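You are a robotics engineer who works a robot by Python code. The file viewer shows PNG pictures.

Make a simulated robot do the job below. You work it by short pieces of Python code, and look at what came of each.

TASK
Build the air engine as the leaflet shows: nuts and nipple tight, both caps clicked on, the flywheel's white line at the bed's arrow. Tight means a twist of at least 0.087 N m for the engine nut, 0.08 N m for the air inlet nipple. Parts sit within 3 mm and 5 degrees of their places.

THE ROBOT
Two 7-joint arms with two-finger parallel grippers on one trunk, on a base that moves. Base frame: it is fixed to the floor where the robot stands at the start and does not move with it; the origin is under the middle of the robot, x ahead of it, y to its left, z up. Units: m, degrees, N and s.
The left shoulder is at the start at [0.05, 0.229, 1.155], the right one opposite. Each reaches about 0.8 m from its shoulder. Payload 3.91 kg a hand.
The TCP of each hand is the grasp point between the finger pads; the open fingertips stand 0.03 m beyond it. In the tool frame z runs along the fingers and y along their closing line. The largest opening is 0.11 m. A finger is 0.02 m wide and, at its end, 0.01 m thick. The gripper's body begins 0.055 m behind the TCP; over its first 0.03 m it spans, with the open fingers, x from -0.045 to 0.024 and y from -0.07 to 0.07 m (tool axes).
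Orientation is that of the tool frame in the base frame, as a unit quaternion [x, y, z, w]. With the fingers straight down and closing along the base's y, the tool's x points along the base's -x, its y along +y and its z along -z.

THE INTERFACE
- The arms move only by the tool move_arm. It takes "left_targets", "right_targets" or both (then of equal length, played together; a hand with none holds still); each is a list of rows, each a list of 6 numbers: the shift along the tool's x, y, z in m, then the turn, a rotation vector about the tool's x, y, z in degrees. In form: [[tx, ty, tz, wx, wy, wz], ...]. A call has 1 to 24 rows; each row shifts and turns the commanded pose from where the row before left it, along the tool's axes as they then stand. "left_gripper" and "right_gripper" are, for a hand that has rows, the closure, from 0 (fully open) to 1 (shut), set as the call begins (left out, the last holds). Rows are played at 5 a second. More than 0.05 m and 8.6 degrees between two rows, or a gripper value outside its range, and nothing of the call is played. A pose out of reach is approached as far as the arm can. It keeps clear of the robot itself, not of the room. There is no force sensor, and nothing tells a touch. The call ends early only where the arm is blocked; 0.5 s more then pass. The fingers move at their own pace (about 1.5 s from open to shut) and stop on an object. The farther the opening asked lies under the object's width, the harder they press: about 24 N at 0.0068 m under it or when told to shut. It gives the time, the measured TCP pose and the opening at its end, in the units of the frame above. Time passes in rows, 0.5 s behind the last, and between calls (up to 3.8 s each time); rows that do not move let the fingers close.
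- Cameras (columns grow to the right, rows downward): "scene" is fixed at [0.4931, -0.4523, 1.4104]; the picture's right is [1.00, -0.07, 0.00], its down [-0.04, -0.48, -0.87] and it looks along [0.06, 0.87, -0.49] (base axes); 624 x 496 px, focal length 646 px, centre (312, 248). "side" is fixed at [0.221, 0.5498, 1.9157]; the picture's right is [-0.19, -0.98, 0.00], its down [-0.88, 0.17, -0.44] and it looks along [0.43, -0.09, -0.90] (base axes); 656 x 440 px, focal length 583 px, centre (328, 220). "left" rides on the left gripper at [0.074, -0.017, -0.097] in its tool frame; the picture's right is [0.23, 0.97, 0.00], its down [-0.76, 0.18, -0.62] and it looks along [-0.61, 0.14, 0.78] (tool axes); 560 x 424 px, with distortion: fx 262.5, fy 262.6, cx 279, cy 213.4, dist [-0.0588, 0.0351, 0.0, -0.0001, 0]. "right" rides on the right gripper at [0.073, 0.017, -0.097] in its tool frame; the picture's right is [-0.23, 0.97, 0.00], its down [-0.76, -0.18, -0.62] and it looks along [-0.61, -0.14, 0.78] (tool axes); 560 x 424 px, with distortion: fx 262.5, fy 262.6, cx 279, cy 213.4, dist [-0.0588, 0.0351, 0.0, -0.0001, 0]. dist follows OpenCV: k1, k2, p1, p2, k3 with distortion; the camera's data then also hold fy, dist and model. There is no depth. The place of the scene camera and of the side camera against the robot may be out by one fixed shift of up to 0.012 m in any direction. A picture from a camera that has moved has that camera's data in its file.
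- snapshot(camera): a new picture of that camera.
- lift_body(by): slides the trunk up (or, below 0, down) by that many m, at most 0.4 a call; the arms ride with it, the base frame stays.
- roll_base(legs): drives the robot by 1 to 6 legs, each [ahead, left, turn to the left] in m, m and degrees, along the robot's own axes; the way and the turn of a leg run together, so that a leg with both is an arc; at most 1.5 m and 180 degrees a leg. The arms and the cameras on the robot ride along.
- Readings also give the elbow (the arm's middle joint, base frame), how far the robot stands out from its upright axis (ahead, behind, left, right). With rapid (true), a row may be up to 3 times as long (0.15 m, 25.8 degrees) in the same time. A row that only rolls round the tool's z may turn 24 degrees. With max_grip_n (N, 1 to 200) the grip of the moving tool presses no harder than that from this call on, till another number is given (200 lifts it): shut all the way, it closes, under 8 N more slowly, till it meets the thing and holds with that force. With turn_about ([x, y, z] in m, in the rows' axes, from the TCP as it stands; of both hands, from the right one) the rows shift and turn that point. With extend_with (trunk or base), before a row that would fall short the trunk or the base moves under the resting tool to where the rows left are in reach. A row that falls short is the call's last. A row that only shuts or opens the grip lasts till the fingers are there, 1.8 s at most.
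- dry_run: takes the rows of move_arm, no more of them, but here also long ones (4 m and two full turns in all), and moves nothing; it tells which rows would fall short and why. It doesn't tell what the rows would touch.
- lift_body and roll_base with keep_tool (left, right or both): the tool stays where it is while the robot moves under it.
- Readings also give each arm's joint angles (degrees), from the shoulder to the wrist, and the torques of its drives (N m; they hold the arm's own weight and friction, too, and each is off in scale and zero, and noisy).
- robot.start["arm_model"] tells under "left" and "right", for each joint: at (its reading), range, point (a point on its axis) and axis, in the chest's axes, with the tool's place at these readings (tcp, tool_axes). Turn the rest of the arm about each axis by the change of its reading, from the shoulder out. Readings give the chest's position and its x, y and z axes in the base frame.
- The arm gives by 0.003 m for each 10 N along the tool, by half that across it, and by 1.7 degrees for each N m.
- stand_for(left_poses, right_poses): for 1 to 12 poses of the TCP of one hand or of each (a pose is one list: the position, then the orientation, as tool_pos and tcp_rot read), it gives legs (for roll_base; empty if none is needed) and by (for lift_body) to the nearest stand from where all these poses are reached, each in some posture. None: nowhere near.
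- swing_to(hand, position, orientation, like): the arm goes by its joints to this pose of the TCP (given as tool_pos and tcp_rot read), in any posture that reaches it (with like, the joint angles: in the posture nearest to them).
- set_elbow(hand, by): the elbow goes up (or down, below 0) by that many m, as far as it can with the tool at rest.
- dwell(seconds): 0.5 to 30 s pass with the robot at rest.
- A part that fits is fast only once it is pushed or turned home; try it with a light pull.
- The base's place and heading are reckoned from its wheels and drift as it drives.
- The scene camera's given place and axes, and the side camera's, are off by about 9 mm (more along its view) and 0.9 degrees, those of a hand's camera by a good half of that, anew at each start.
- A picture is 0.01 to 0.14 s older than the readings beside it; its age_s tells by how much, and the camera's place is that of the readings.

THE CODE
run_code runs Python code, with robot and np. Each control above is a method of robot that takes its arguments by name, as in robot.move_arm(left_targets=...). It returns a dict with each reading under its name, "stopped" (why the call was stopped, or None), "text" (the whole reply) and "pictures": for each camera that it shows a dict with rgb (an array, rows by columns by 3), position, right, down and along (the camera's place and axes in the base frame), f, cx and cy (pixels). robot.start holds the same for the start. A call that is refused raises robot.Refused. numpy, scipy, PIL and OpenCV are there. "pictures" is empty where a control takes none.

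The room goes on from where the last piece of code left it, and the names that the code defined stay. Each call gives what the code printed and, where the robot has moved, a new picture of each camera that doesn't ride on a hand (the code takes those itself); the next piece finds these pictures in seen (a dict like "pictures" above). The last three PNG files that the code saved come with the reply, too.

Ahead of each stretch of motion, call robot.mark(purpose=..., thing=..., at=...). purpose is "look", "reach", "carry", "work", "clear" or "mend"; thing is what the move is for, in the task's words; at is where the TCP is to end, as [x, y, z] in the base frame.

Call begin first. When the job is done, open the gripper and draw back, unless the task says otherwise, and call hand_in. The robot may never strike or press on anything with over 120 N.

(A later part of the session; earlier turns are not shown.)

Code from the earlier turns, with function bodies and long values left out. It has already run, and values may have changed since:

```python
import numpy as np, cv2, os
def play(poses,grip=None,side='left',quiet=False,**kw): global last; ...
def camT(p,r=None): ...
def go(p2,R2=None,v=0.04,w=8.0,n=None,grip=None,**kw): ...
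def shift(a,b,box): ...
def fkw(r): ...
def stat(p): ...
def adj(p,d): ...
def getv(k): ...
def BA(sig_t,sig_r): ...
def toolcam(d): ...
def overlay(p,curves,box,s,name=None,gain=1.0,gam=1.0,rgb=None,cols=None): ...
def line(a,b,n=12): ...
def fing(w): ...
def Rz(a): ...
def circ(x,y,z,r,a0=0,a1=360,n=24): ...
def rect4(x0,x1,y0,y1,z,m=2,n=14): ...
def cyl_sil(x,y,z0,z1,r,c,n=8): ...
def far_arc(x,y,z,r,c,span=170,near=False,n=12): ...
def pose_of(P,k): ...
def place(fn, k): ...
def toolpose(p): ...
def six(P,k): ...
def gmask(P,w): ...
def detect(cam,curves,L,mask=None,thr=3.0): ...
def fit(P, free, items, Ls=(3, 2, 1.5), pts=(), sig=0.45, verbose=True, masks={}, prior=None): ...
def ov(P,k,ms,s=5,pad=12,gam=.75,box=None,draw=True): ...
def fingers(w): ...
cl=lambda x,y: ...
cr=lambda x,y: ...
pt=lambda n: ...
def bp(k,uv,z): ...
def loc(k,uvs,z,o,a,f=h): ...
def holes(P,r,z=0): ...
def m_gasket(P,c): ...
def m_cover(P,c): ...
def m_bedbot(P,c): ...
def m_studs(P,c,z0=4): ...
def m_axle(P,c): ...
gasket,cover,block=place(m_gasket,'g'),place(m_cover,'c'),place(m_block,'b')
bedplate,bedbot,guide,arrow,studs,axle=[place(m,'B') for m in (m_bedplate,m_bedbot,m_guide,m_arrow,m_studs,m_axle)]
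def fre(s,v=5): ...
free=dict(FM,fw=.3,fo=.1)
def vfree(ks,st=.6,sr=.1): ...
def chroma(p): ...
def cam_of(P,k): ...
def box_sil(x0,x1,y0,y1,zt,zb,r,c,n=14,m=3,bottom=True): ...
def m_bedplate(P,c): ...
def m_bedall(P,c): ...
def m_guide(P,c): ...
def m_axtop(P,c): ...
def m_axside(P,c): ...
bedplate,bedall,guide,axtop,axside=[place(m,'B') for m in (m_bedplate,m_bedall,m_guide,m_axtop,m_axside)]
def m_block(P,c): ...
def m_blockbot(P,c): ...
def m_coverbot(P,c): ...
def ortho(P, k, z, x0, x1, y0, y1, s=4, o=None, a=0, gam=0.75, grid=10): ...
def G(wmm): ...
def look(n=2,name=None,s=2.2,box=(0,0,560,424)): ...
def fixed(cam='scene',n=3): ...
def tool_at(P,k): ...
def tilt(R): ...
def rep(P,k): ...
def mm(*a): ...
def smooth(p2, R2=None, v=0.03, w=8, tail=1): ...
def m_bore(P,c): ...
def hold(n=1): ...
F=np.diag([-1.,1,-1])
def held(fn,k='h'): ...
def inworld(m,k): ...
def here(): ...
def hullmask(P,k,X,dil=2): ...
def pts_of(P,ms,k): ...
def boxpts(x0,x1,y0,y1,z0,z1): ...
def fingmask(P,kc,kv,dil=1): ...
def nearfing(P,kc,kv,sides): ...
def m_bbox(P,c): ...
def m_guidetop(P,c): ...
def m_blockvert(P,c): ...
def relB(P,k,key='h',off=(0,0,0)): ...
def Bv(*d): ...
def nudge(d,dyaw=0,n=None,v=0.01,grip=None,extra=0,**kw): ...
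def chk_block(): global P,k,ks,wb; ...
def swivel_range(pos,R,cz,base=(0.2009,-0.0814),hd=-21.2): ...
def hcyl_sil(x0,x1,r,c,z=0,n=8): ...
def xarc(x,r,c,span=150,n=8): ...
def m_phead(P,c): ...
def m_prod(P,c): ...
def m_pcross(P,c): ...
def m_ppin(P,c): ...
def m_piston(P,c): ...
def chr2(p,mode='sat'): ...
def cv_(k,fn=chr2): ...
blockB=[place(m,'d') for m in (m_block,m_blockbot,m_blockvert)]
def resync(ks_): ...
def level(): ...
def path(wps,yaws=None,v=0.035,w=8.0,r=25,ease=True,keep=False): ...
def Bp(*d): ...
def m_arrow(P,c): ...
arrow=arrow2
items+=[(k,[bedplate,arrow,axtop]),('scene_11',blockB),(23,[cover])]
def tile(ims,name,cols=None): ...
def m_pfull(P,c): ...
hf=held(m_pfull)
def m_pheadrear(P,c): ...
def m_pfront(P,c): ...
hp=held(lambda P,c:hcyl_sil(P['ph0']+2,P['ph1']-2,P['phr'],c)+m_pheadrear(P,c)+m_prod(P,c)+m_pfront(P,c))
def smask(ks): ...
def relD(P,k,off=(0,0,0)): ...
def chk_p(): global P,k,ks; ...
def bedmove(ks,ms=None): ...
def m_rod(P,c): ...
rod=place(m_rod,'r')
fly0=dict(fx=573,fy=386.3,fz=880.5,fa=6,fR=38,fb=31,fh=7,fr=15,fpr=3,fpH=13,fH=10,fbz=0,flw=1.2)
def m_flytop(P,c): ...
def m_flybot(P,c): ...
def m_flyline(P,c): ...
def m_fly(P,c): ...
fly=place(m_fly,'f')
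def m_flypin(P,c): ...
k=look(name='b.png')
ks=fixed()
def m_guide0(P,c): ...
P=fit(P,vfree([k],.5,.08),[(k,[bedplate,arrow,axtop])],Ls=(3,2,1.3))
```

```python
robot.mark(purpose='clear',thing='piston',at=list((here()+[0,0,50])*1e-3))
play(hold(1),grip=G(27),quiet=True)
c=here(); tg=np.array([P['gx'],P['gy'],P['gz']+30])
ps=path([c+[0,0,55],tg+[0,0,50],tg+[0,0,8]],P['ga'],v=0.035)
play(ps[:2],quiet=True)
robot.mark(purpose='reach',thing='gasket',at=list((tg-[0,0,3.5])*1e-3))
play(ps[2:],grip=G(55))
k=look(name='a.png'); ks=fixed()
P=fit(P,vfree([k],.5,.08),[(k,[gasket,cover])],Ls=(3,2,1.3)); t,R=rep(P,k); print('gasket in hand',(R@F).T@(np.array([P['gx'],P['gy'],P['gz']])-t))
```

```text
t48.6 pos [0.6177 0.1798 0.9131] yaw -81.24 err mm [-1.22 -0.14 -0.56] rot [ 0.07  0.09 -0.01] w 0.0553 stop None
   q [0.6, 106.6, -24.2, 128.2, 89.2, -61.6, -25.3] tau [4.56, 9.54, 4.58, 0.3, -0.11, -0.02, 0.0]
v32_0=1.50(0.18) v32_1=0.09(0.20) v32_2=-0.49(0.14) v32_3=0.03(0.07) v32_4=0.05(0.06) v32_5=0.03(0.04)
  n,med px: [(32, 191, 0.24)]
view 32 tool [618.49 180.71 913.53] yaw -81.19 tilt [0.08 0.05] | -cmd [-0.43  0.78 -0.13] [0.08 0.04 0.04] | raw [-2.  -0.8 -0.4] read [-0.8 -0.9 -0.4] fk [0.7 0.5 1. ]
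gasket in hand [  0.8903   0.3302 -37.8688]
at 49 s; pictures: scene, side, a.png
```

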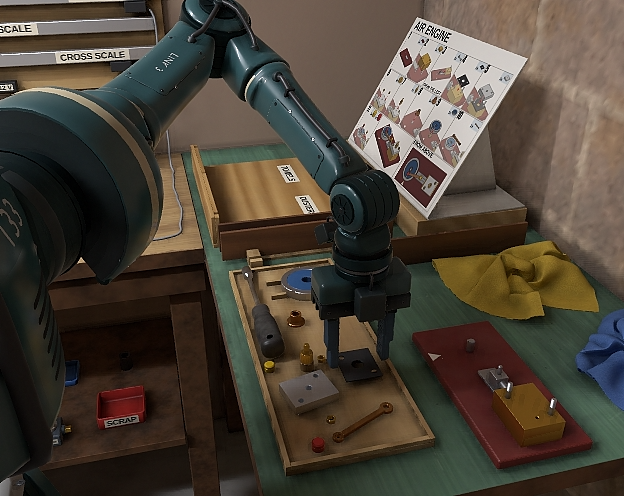

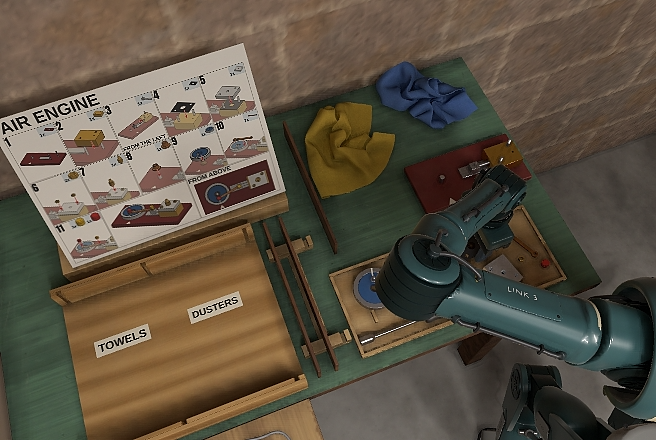

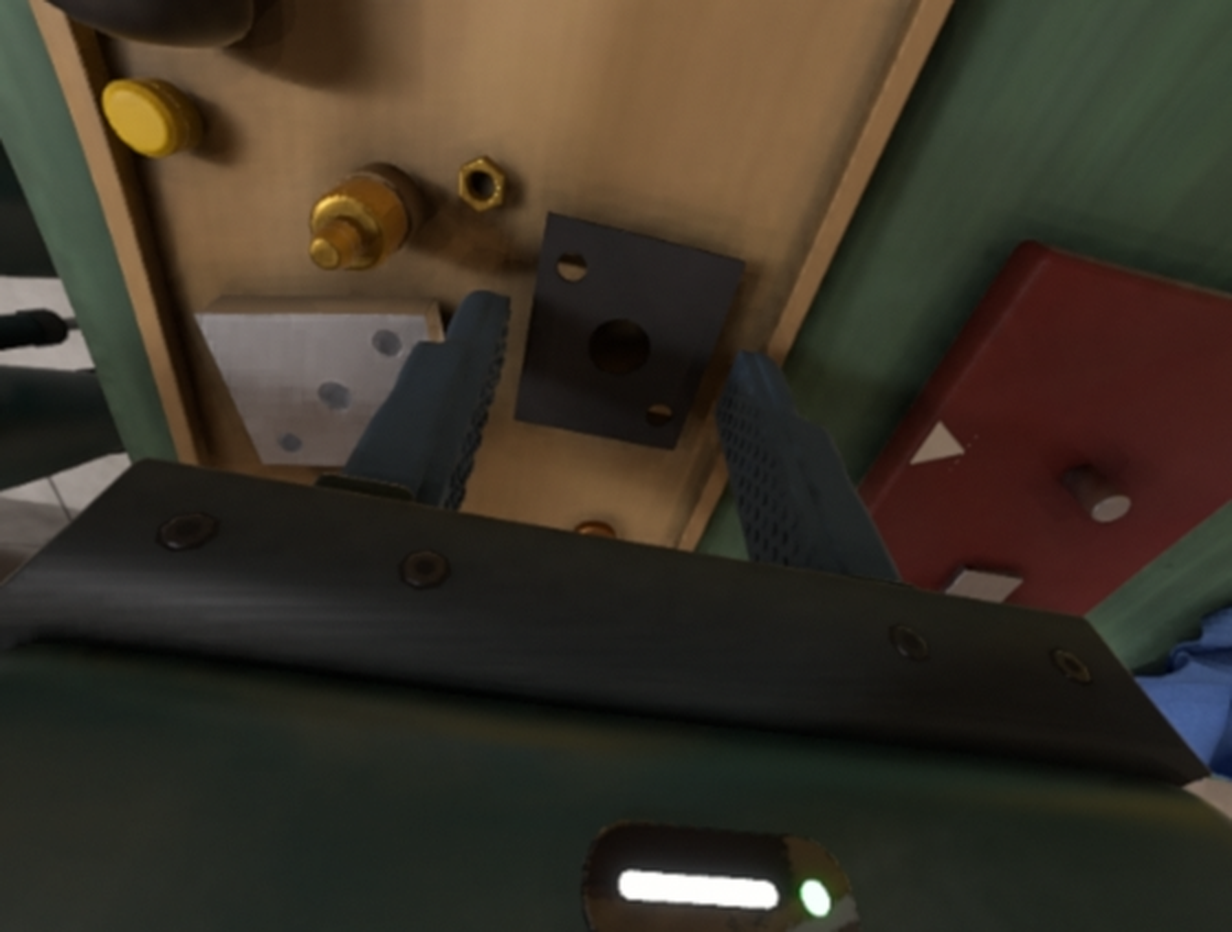

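```python
items+=[(k,[gasket,cover,arrow,axtop])]; free.update(vfree([k],.5,.08))
play(path([here()+Bv(.6,.3,-11.4)],v=0.008,keep=True))
k=look(); P=fit(P,vfree([k],.5,.08),[(k,[gasket,cover])],Ls=(3,2,1.3),verbose=False); t,R=rep(P,k); print('gasket in hand',(R@F).T@(np.array([P['gx'],P['gy'],P['gz']])-t))
play(hold(1),grip=1.0,max_grip_n=10)
k=look(name='a.png')
hg=held(m_gasket); P.update(hx=0,hy=0,hz=-26.5,ha=0,hrx=0,hry=0)
P=fit(P,dict(fre('hx hy hz ha'),hrx=2,hry=2),[(('held',k),[hg])],Ls=(3,2,1.3))
```

```text
t49.8 pos [0.62   0.1798 0.902 ] yaw -81.24 err mm [ 0.69  0.41 -0.26] rot [-0.01  0.16 -0.01] w 0.0553 stop None
   q [-1.4, 104.0, -23.2, 127.5, 86.5, -62.1, -24.5] tau [5.29, 10.35, 4.36, 0.67, -0.02, 0.04, -0.01]
view 33 tool [619.62 179.5  900.98] yaw -81.30 tilt [0.02 0.18] | -cmd [ 0.31  0.11 -1.28] [ 0.02  0.18 -0.07] | raw [ 0.   0.1 -0.5] read [0.4 0.3 1. ] fk [ 0.5 -0.1  1.6]
gasket in hand [ -0.5174  -0.5489 -25.3266]
t50.7 pos [0.62   0.1799 0.902 ] yaw -81.24 err mm [ 0.69  0.51 -0.26] rot [ 0.07  0.09 -0.01] w 0.0479 stop None
   q [-1.4, 104.0, -23.2, 127.5, 86.5, -62.1, -24.4] tau [4.71, 10.02, 4.62, -0.02, -0.07, 0.03, -0.02]
hx=-0.29(0.20) hy=0.04(0.08) hz=-25.36(0.43) ha=-0.46(0.19) hrx=-0.77(0.47) hry=-0.77(0.40)
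  n,med px: [(('held', 34), 97, 0.2)]
at 51 s; pictures: scene, side, a.png
```

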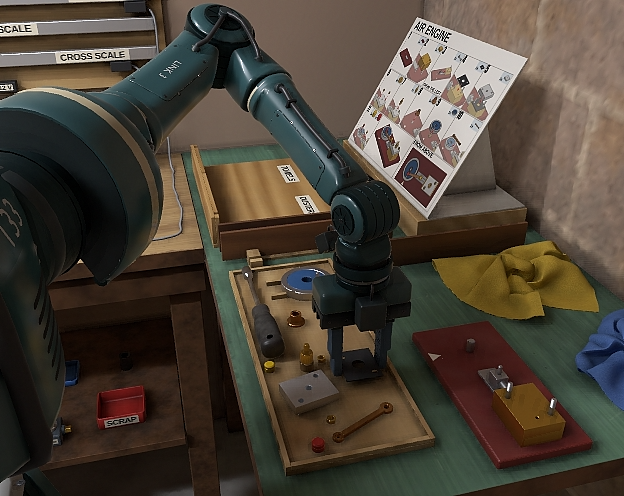

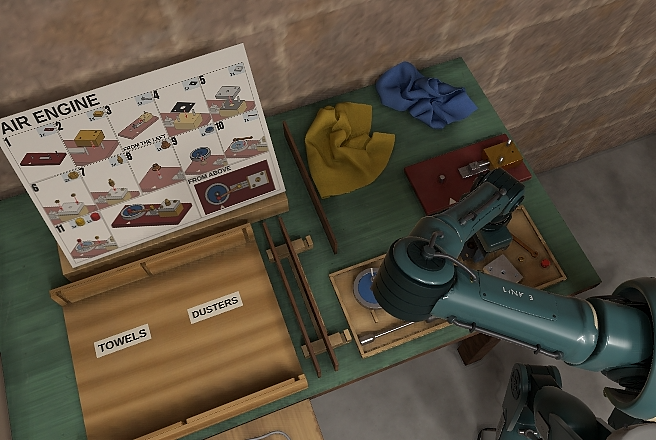

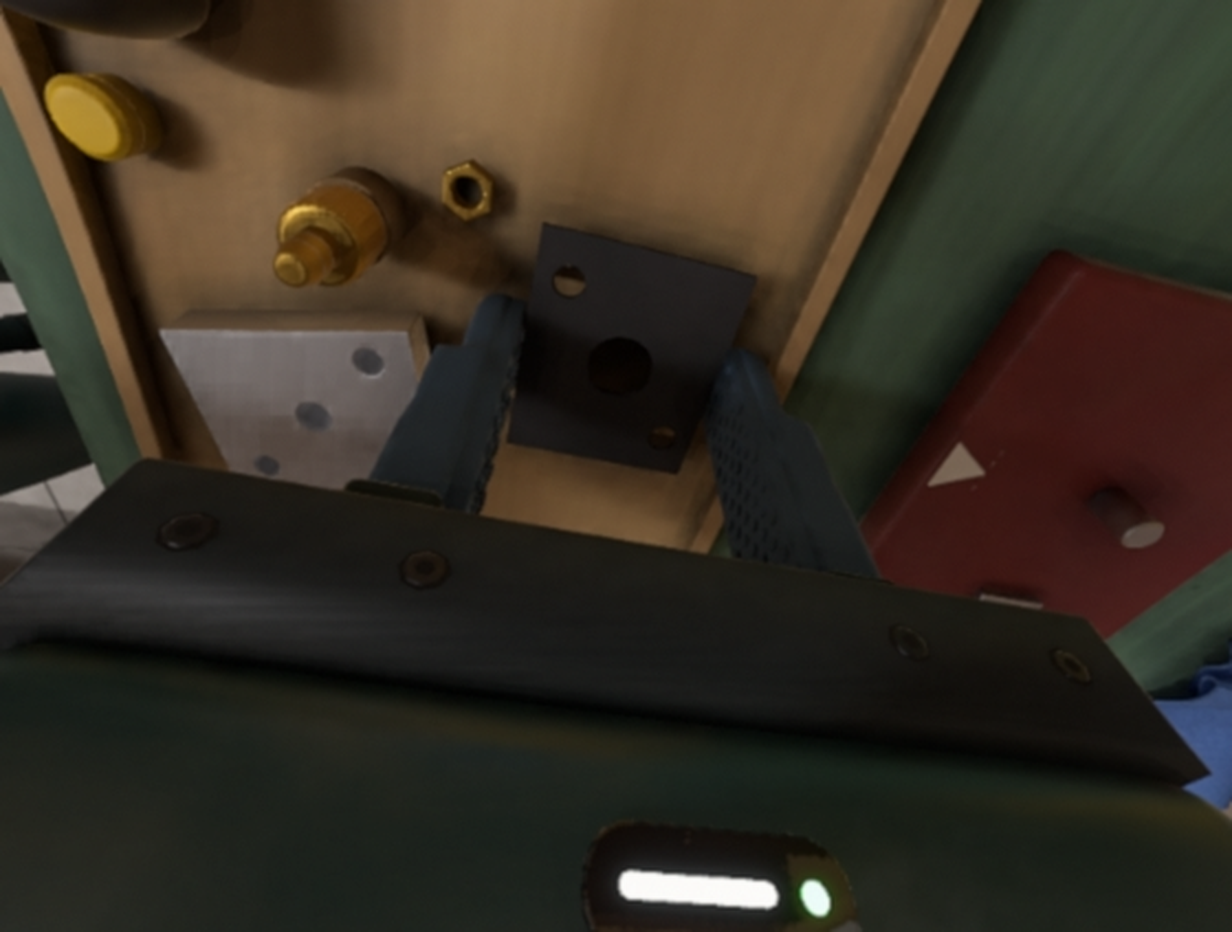

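```python
kg=k
robot.mark(purpose='carry',thing='gasket onto the cylinder block',at=[0.7916,0.0596,0.931])
c=here(); tg=np.array([P['Bx'],P['By'],951.5])+Bv(.5,0,0)
play(path([c+[0,0,62],tg+[-5,5,18],tg],P['Ba']+.1,v=0.03))
k=look(name='b.png'); ks=fixed()
P=fit(P,dict(fre('hx hy hz ha',1),hrx=1,hry=1),[(('held',k),[hg])],Ls=(3,2,1.3))
```

```text
t54.1 pos [0.7909 0.0614 0.95  ] yaw -80.92 err mm [-0.78  2.33 -1.5 ] rot [0.   0.   0.06] w 0.0479 stop None
   q [-56.1, 135.6, 32.0, 88.2, 118.2, -61.2, -35.6] tau [12.84, 3.6, 4.27, -2.22, -0.08, 0.07, -0.02]
hx=-0.26(0.15) hy=0.01(0.06) hz=-25.41(0.32) ha=-0.34(0.15) hrx=-0.61(0.41) hry=-0.08(0.30)
  n,med px: [(('held', 35), 99, 0.25)]
at 54 s; pictures: scene, side, b.png
```

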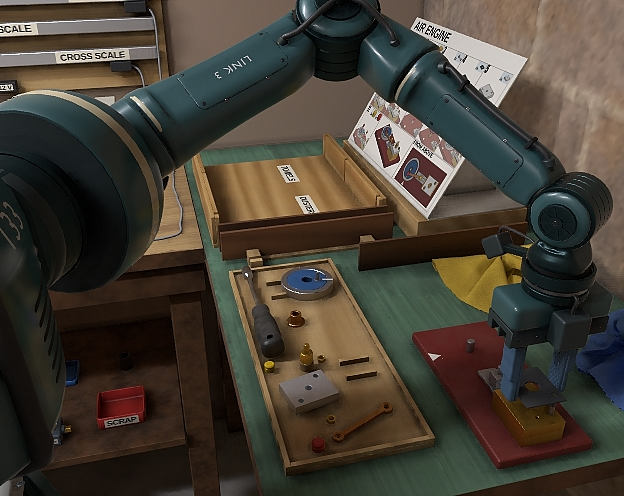

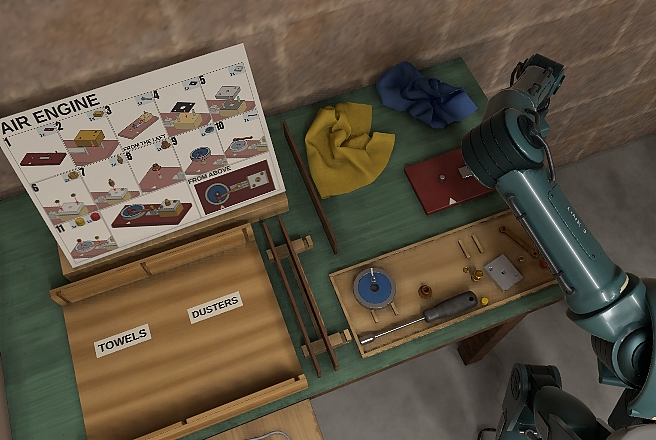

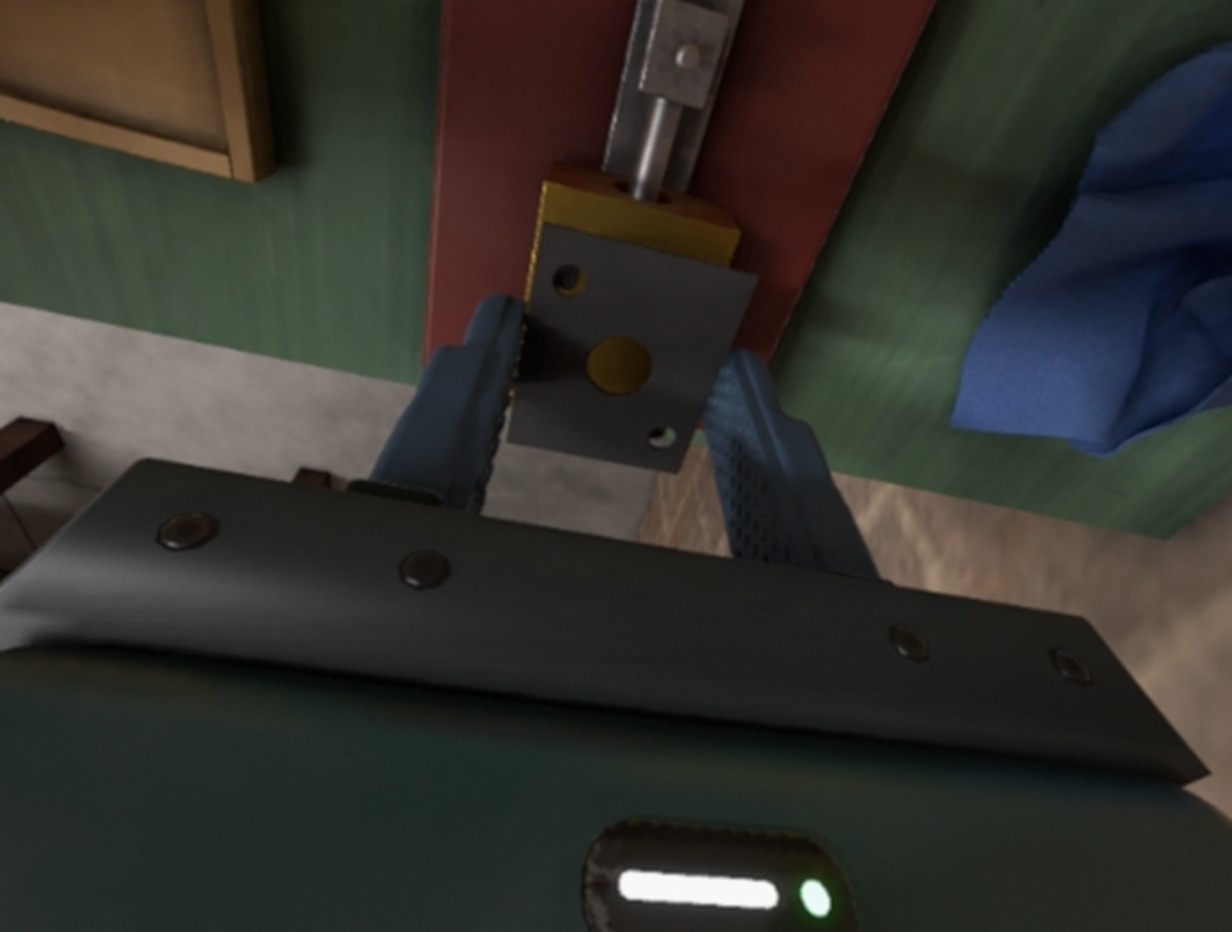

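```python
def m_gbox(P,c): return [boxpts(-29,29,-24,24,0,-1.5)]
def m_cbox(P,c): return [boxpts(-29,29,-24,24,0,-12)]
def chk_plate(hm,hmS,box,static,zoff,new=True,extra=()):
    global P,k,ks
    if new: k=look(); ks=fixed()
    M={k:hullmask(P,k,pts_of(P,[inworld(held(box),k)],k)),ks:nearfing(P,ks,k,[-1])}
    wb=[inworld(m,k) for m in hmS]
    P=fit(P,dict(fre('hx hy hz ha',.5),hrx=.5,hry=.5,**vfree([k],.6,.08)),[(k,static),(('held',k),hm),(ks,wb)]+list(extra),masks=M,Ls=(2.5,1.5,1.2)); rep(P,k)
    a,b=relB(P,k,off=(0,0,zoff)); print('REL',np.round(a,2),np.round(b,2),'(stud tips at',round(P['sH'],1),')')
    tile([ov(P,k,static+[inworld(m,k) for m in hm],s=3.8,box=(180,0,400,240)),ov(P,ks,wb+[studs],s=9,box=(475,345,585,445))],'a.png')
    return a,b
stat1=[bedplate,guide,blockB[0]]
a,b=chk_plate([hg],[hg],m_gbox,stat1,-1.2,new=False)
```

```text
hx=-0.41(0.09) hy=-0.05(0.05) hz=-24.98(0.17) ha=-0.35(0.13) hrx=-0.57(0.26) hry=0.35(0.19) v35_0=1.04(0.21) v35_1=0.09(0.21) v35_2=-0.59(0.18) v35_3=-0.01(0.07) v35_4=0.03(0.07) v35_5=0.01(0.06)
  n,med px: [(35, 57, 0.2), (('held', 35), 99, 0.27), ('scene_21', 77, 0.17)]
view 35 tool [792.05  61.02 950.65] yaw -80.86 tilt [ 0.09 -0.03] | -cmd [ 0.37  1.95 -0.85] [ 0.09 -0.03  0.12] | raw [-0.7 -1.7 -0.4] read [-1.1  0.4 -0.7] fk [-0.3  0.4  0.3]
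REL [-1.83  0.62 49.41] [-0.52  0.43 -0.13] (stud tips at 44.9 )
at 54 s; pictures: a.png
```

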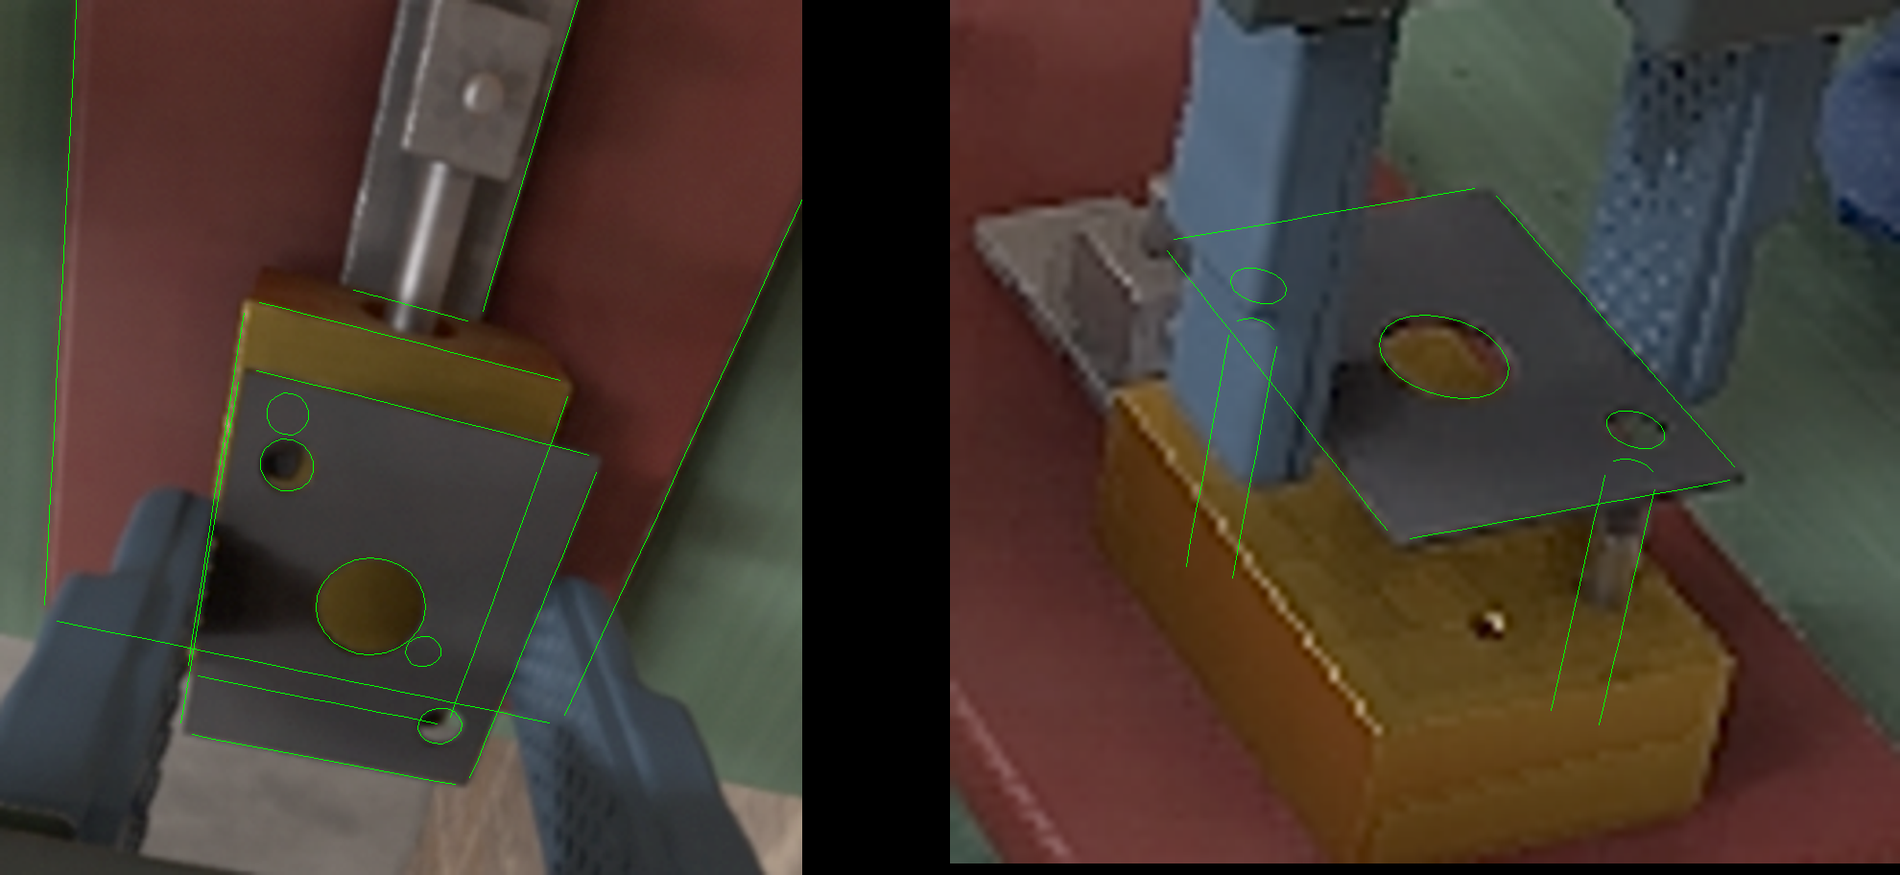

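```python
nudge(Bv(1.75,-.5,-3.0),.1,n=2)
a,b=chk_plate([hg],[hg],m_gbox,stat1,-1.2)
```

```text
t54.8 pos [0.7916 0.0592 0.9489] yaw -80.92 err mm [0.14 1.93 0.4 ] rot [ 0.    0.   -0.04] w 0.0479 stop None
   q [-56.5, 135.9, 32.1, 88.1, 118.2, -60.8, -35.3] tau [12.1, 4.34, 4.7, -2.25, -0.07, 0.07, 0.0]
hx=-0.37(0.09) hy=0.02(0.06) hz=-25.13(0.18) ha=-0.45(0.13) hrx=-0.55(0.26) hry=0.22(0.20) v36_0=0.26(0.21) v36_1=-0.10(0.21) v36_2=0.21(0.18) v36_3=-0.01(0.07) v36_4=-0.01(0.07) v36_5=-0.02(0.06)
  n,med px: [(36, 56, 0.2), (('held', 36), 99, 0.35), ('scene_22', 79, 0.18)]
view 36 tool [792.01  59.15 948.12] yaw -80.83 tilt [0.05 0.02] | -cmd [ 0.56  1.88 -0.38] [0.05 0.02 0.05] | raw [-0.1 -0.1 -0.4] read [-0.4  0.1  0.8] fk [ 0.1 -0.   0.7]
REL [ 0.08  0.35 46.73] [-0.56  0.26 -0.2 ] (stud tips at 44.9 )
at 55 s; pictures: scene, side, a.png
```

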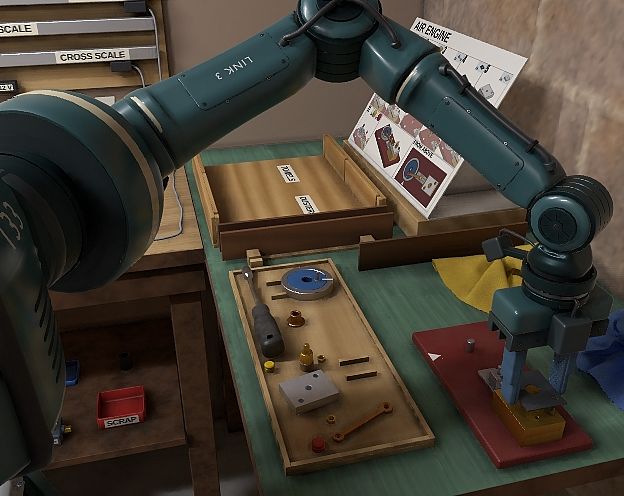

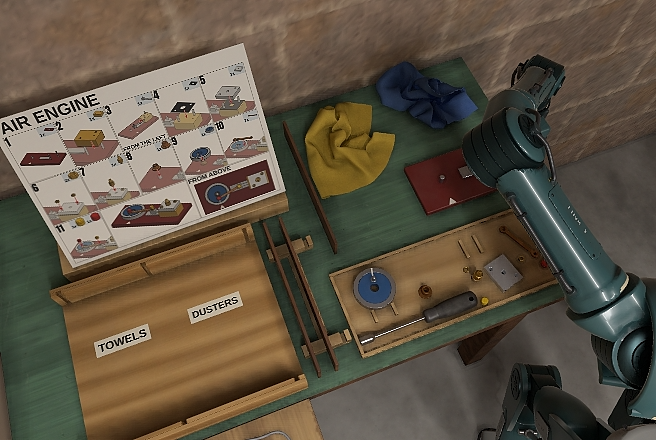

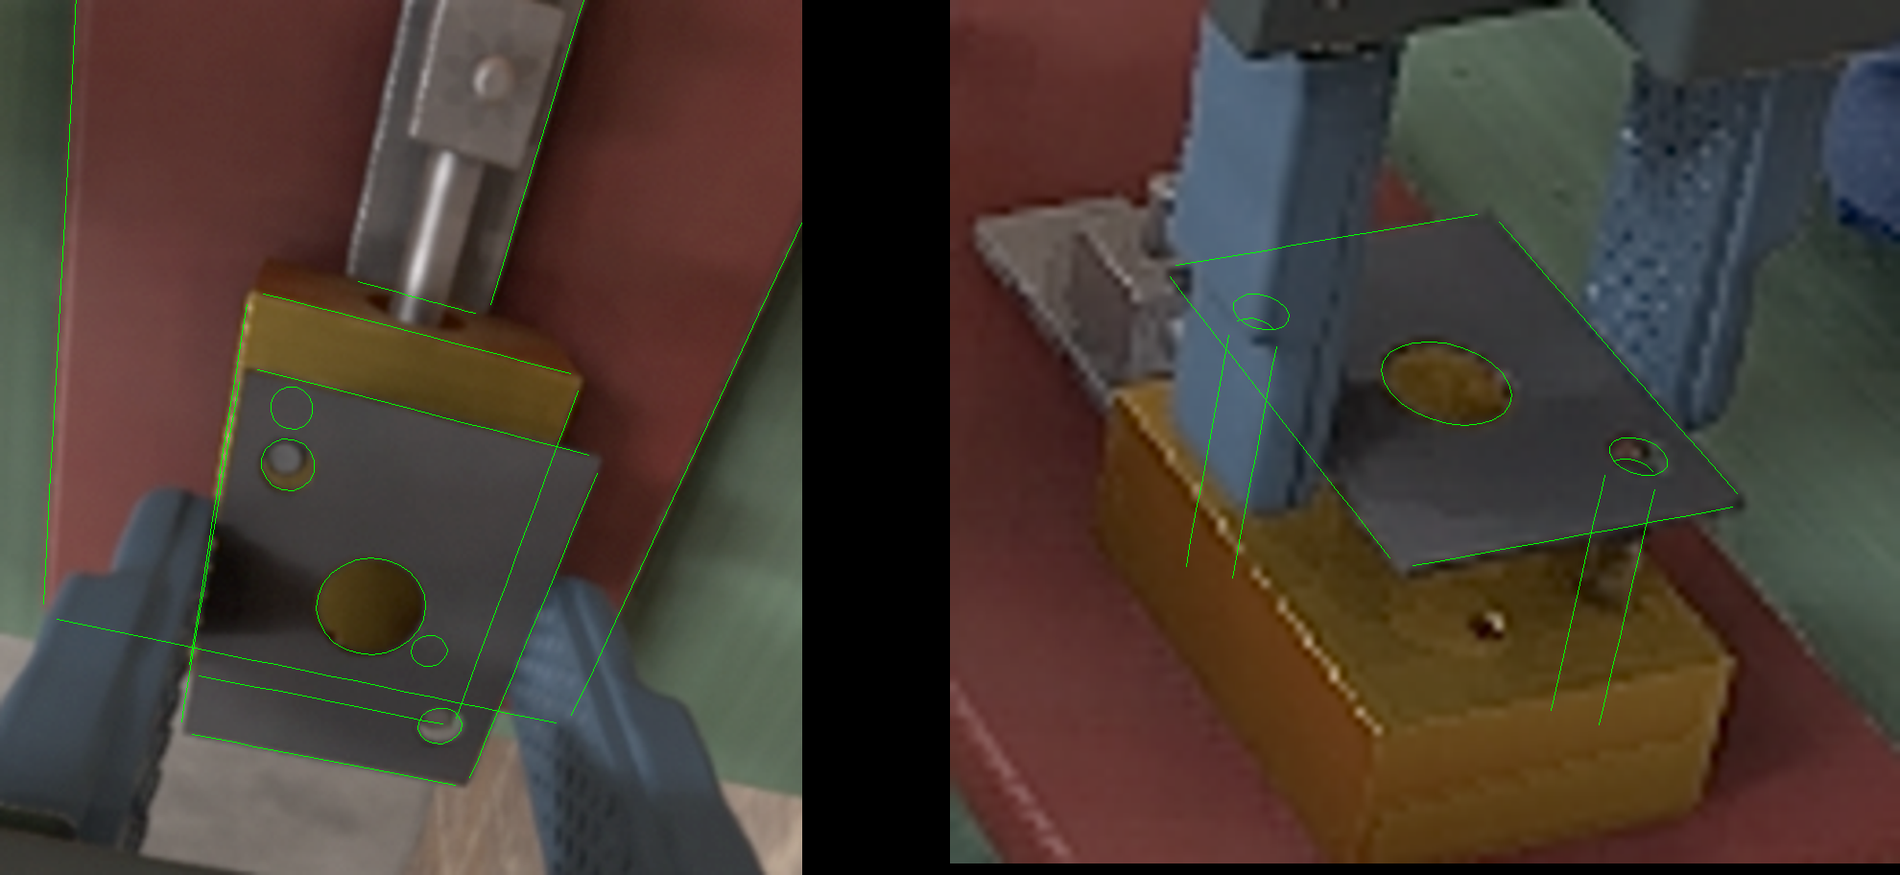

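```python
nudge(Bv(0,-.3,-5),.1,n=3)
a,b=chk_plate([hg],[hg],m_gbox,stat1,-1.2)
```

```text
t55.8 pos [0.7905 0.0579 0.9428] yaw -80.92 err mm [-0.66  0.68 -0.7 ] rot [ 0.    0.   -0.14] w 0.0479 stop None
   q [-57.2, 136.1, 32.0, 88.3, 117.8, -60.0, -35.0] tau [12.11, 3.67, 4.43, -2.35, -0.08, 0.13, 0.04]
hx=-0.45(0.09) hy=-0.16(0.07) hz=-24.83(0.17) ha=-0.46(0.15) hrx=-0.36(0.27) hry=0.43(0.20) v37_0=0.81(0.20) v37_1=-0.34(0.20) v37_2=0.46(0.17) v37_3=-0.03(0.07) v37_4=0.05(0.07) v37_5=-0.02(0.06)
  n,med px: [(37, 56, 0.19), (('held', 37), 95, 0.31), ('scene_23', 75, 0.21)]
view 37 tool [790.93  58.34 941.85] yaw -80.85 tilt [0.09 0.01] | -cmd [-0.23  1.12 -1.65] [ 0.09  0.01 -0.07] | raw [-1.3 -0.1  0.1] read [-0.4 -0.4  0.9] fk [-0.  -0.2  0.8]
REL [ 0.6  -1.02 40.75] [-0.36  0.53 -0.24] (stud tips at 44.9 )
at 56 s; pictures: scene, side, a.png
```

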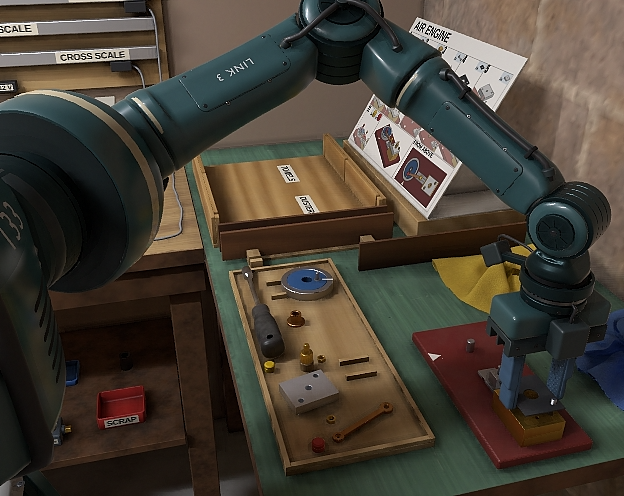

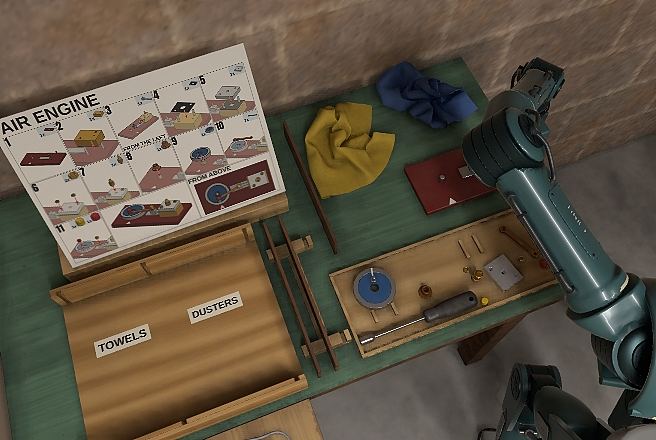

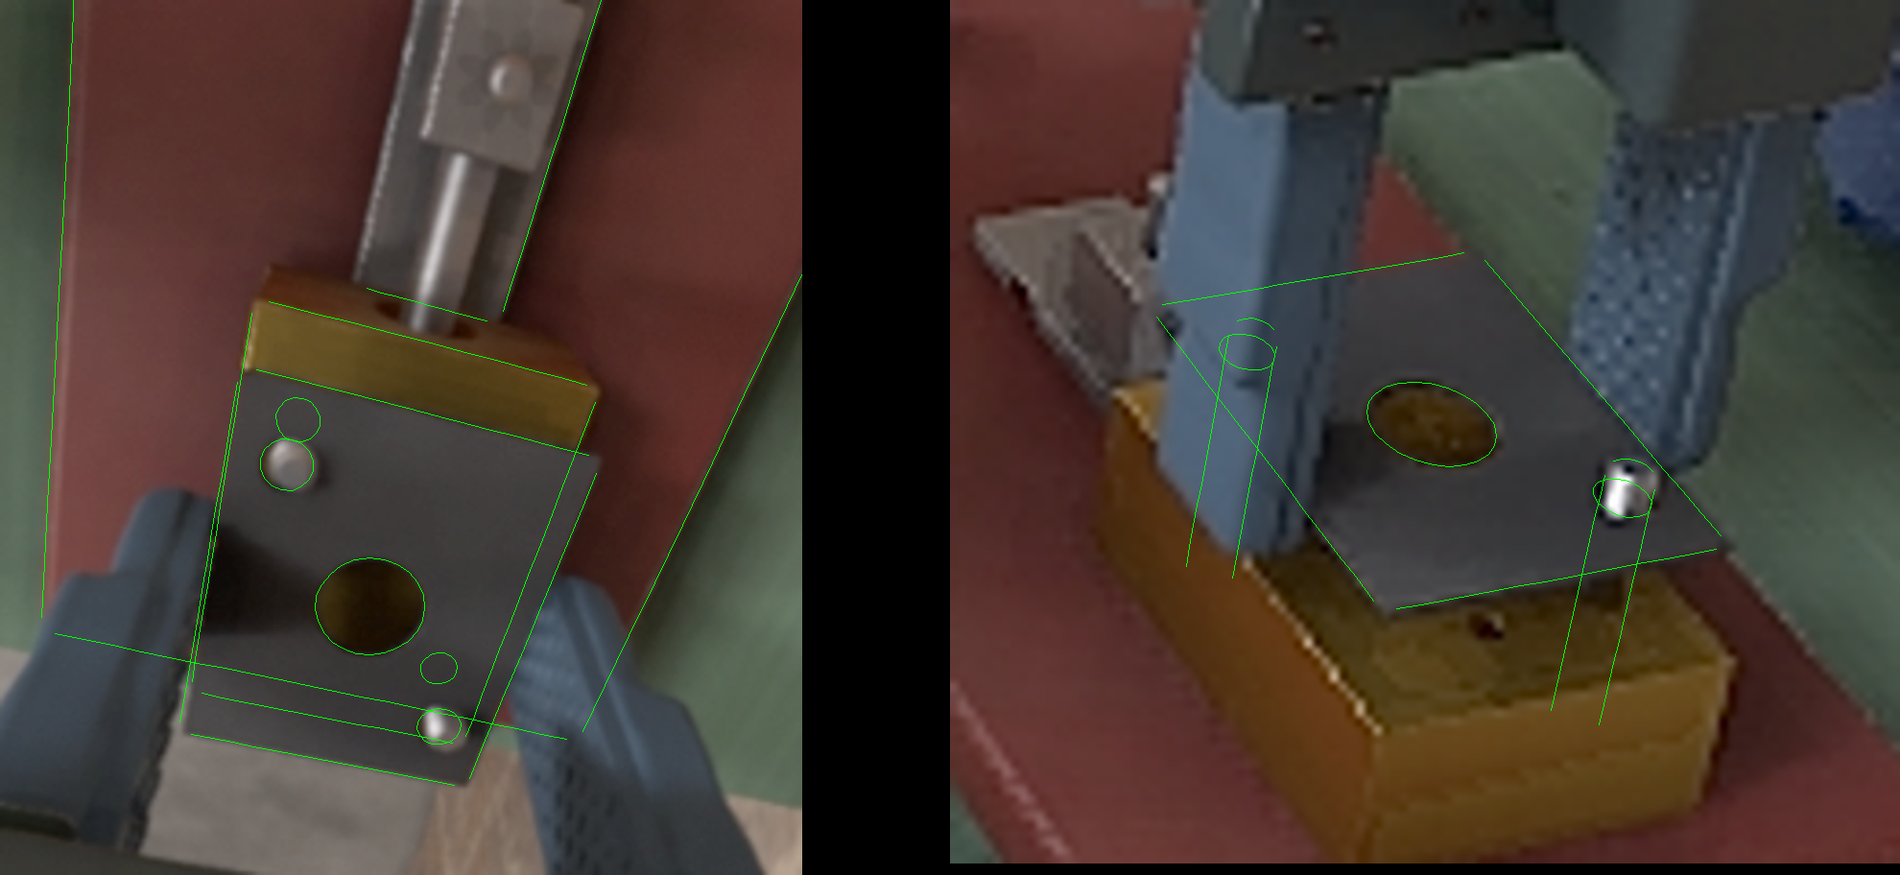

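```python
nudge(Bv(-.4,.7,-10.5),.1,n=4)
a,b=chk_plate([hg],[hg],m_gbox,stat1,-1.2)
robot.mark(purpose='clear',thing='gasket',at=list((here()+[0,0,35])*1e-3))
play(hold(2),grip=G(55),quiet=True)
c=here(); tg=np.array([P['cx'],P['cy'],P['cz']+21])
ps=path([c+[0,0,45],tg+[0,0,70],tg+[0,0,17]],P['ca']-180,v=0.035)
play(ps[:2],quiet=True)
k=look(name='b.png'); ks=fixed()
```

```text
t56.9 pos [0.7923 0.058  0.932 ] yaw -80.92 err mm [ 0.51  0.28 -1.  ] rot [ 0.07  0.09 -0.24] w 0.0479 stop None
   q [-58.7, 136.3, 32.1, 87.6, 117.6, -59.0, -35.2] tau [12.76, 3.86, 4.55, -3.0, -0.25, 0.22, 0.03]
hx=-0.42(0.08) hy=-0.29(0.06) hz=-24.70(0.16) ha=-0.28(0.14) hrx=-0.30(0.27) hry=0.67(0.19) v38_0=0.43(0.19) v38_1=-0.28(0.19) v38_2=-0.03(0.15) v38_3=-0.03(0.07) v38_4=0.00(0.07) v38_5=-0.03(0.06)
  n,med px: [(38, 57, 0.18), (('held', 38), 93, 0.16), ('scene_24', 74, 0.15)]
view 38 tool [792.24  58.69 931.75] yaw -80.84 tilt [0.13 0.06] | -cmd [ 0.46  0.96 -1.25] [ 0.13  0.06 -0.16] | raw [-0.7  0.  -0. ] read [ 0.1 -0.7  0.2] fk [ 0.1 -0.2  1.4]
REL [ 0.48  0.18 30.79] [-0.34  0.81 -0.04] (stud tips at 44.9 )
at 59 s; pictures: scene, side, a.png, b.png
```

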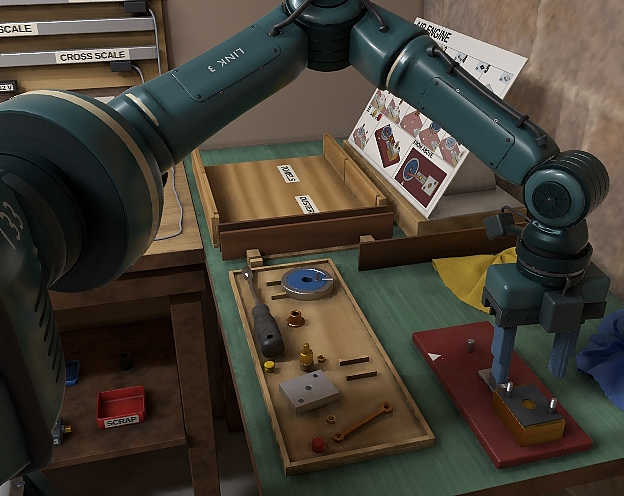

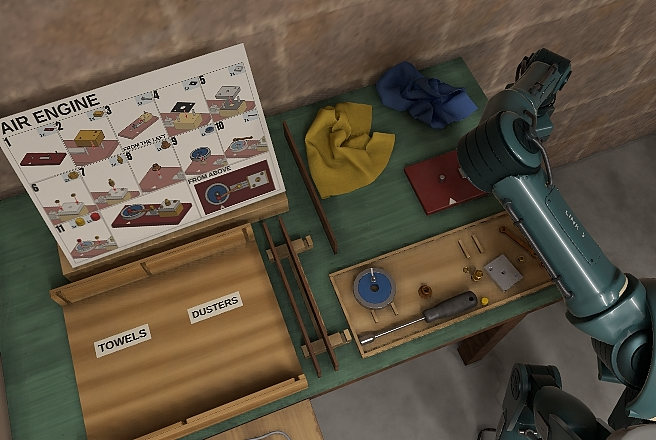

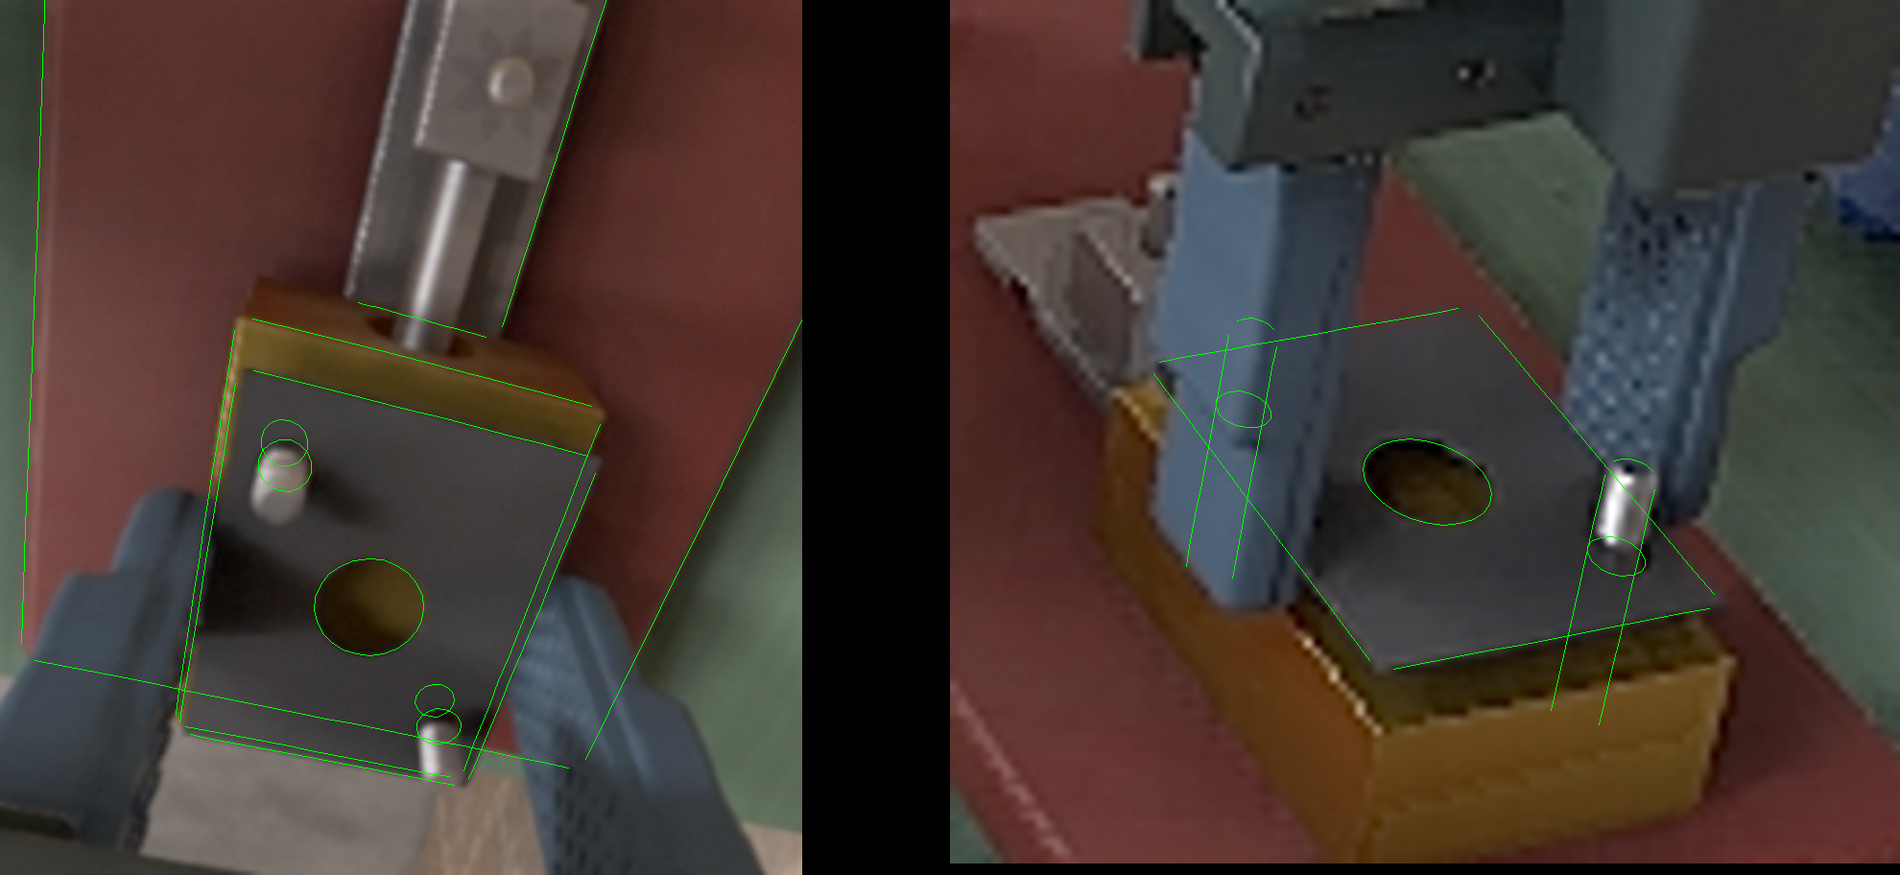

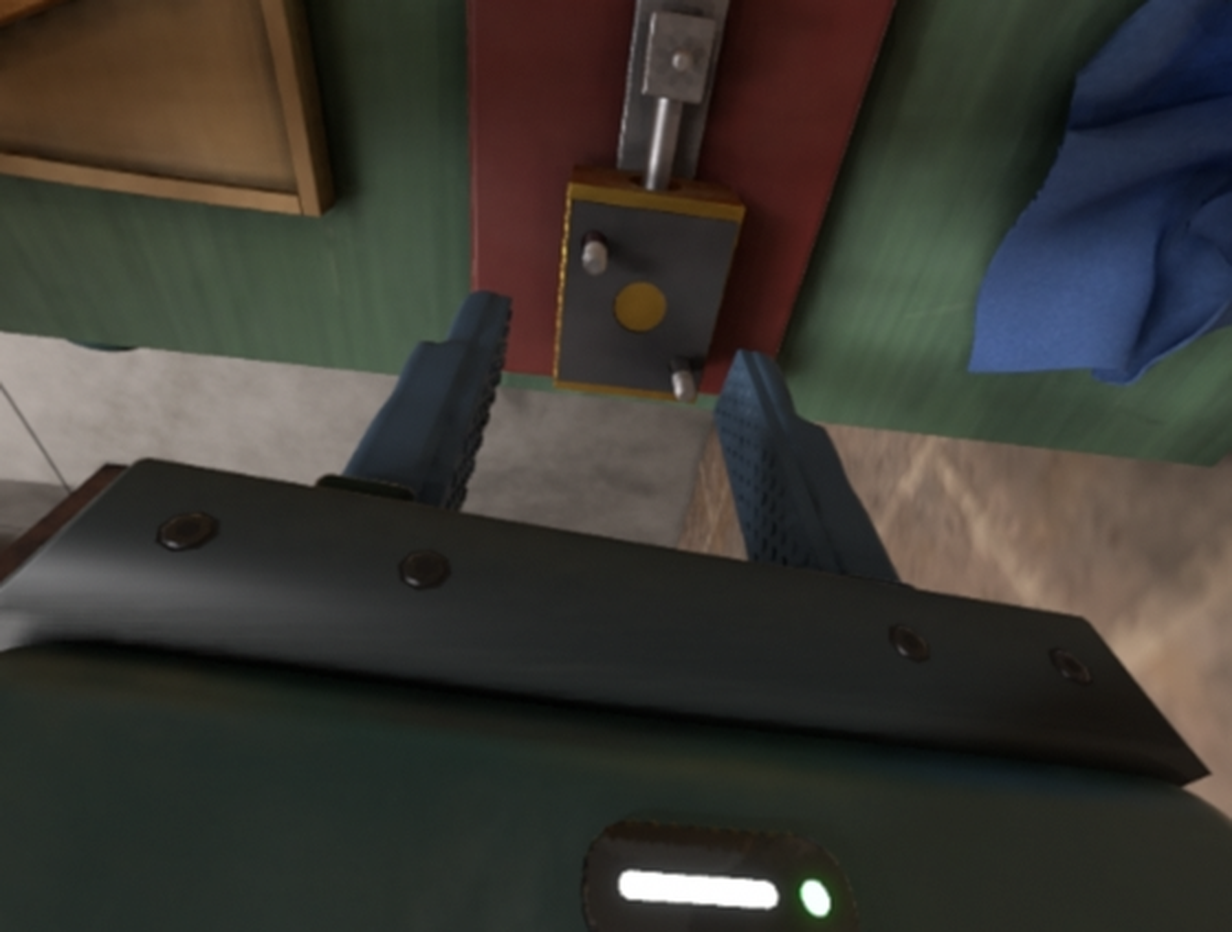

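```python
P.update(ex=P['Bx'],ey=P['By'],ez=901.6,ea=P['Ba'])
gasB=place(lambda P,c:rect4(-29,29,-24,24,0)+[circ(0,0,0,P['gc'])],'e')
blkB=place(lambda P,c:rect4(P['b0'],P['b1'],-P['bW']/2,P['bW']/2,0),'d')
P=fit(P,dict(fre('ex ey ez ea',1),**vfree([k],.6,.08)),[(k,[bedplate,guide,blkB,gasB]),(ks,[gasB])],Ls=(2,1.5,1.2)); rep(P,k)
k39,ks39=k,ks
robot.mark(purpose='reach',thing='cover plate',at=list(tg*1e-3))
play(ps[2:],grip=G(56),max_grip_n=200)
k=look(name='a.png'); ks=fixed()
P=fit(P,vfree([k],.6,.08),[(k,[cover,rod])],Ls=(3,2,1.3)); t,R=rep(P,k); print('cover in hand',(R@F).T@(np.array([P['cx'],P['cy'],P['cz']])-t))
```

```text
ex=791.33(0.08) ey=59.80(0.07) ez=901.86(0.10) ea=-80.82(0.18) v39_0=1.30(0.24) v39_1=-0.31(0.24) v39_2=-0.38(0.18) v39_3=0.05(0.07) v39_4=0.07(0.07) v39_5=0.05(0.06)
  n,med px: [(39, 188, 0.19), ('scene_25', 81, 0.26)]
view 39 tool [783.57  61.5  972.59] yaw -87.31 tilt [0.18 0.06] | -cmd [ 1.42  0.54 -2.09] [0.18 0.06 0.04] | raw [-1.2 -0.9 -1.2] read [-1.3 -1.   1.1] fk [ 0.6 -0.1  0.9]
t61.3 pos [0.5541 0.1399 0.9146] yaw -158.32 err mm [ 1.71  1.77 -1.57] rot [0.11 0.02 0.02] w 0.056 stop None
   q [-28.7, 70.3, 20.0, 142.8, 71.6, -97.7, -93.8] tau [2.64, 7.11, 4.05, 1.96, -0.14, 0.13, -0.07]
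v40_0=0.94(0.19) v40_1=-0.38(0.18) v40_2=-0.49(0.12) v40_3=-0.05(0.06) v40_4=0.02(0.06) v40_5=0.02(0.04)
  n,med px: [(40, 191, 0.26)]
view 40 tool [554.39 139.39 914.67] yaw -158.26 tilt [ 0. -0.] | -cmd [ 2.    1.26 -1.49] [ 0.   -0.    0.08] | raw [-1.7  0.5 -0.3] read [-0.3  0.5 -0.1] fk [-0.2 -0.   0.5]
cover in hand [  2.3287   0.4279 -36.5081]
at 61 s; pictures: scene, side, a.png
```

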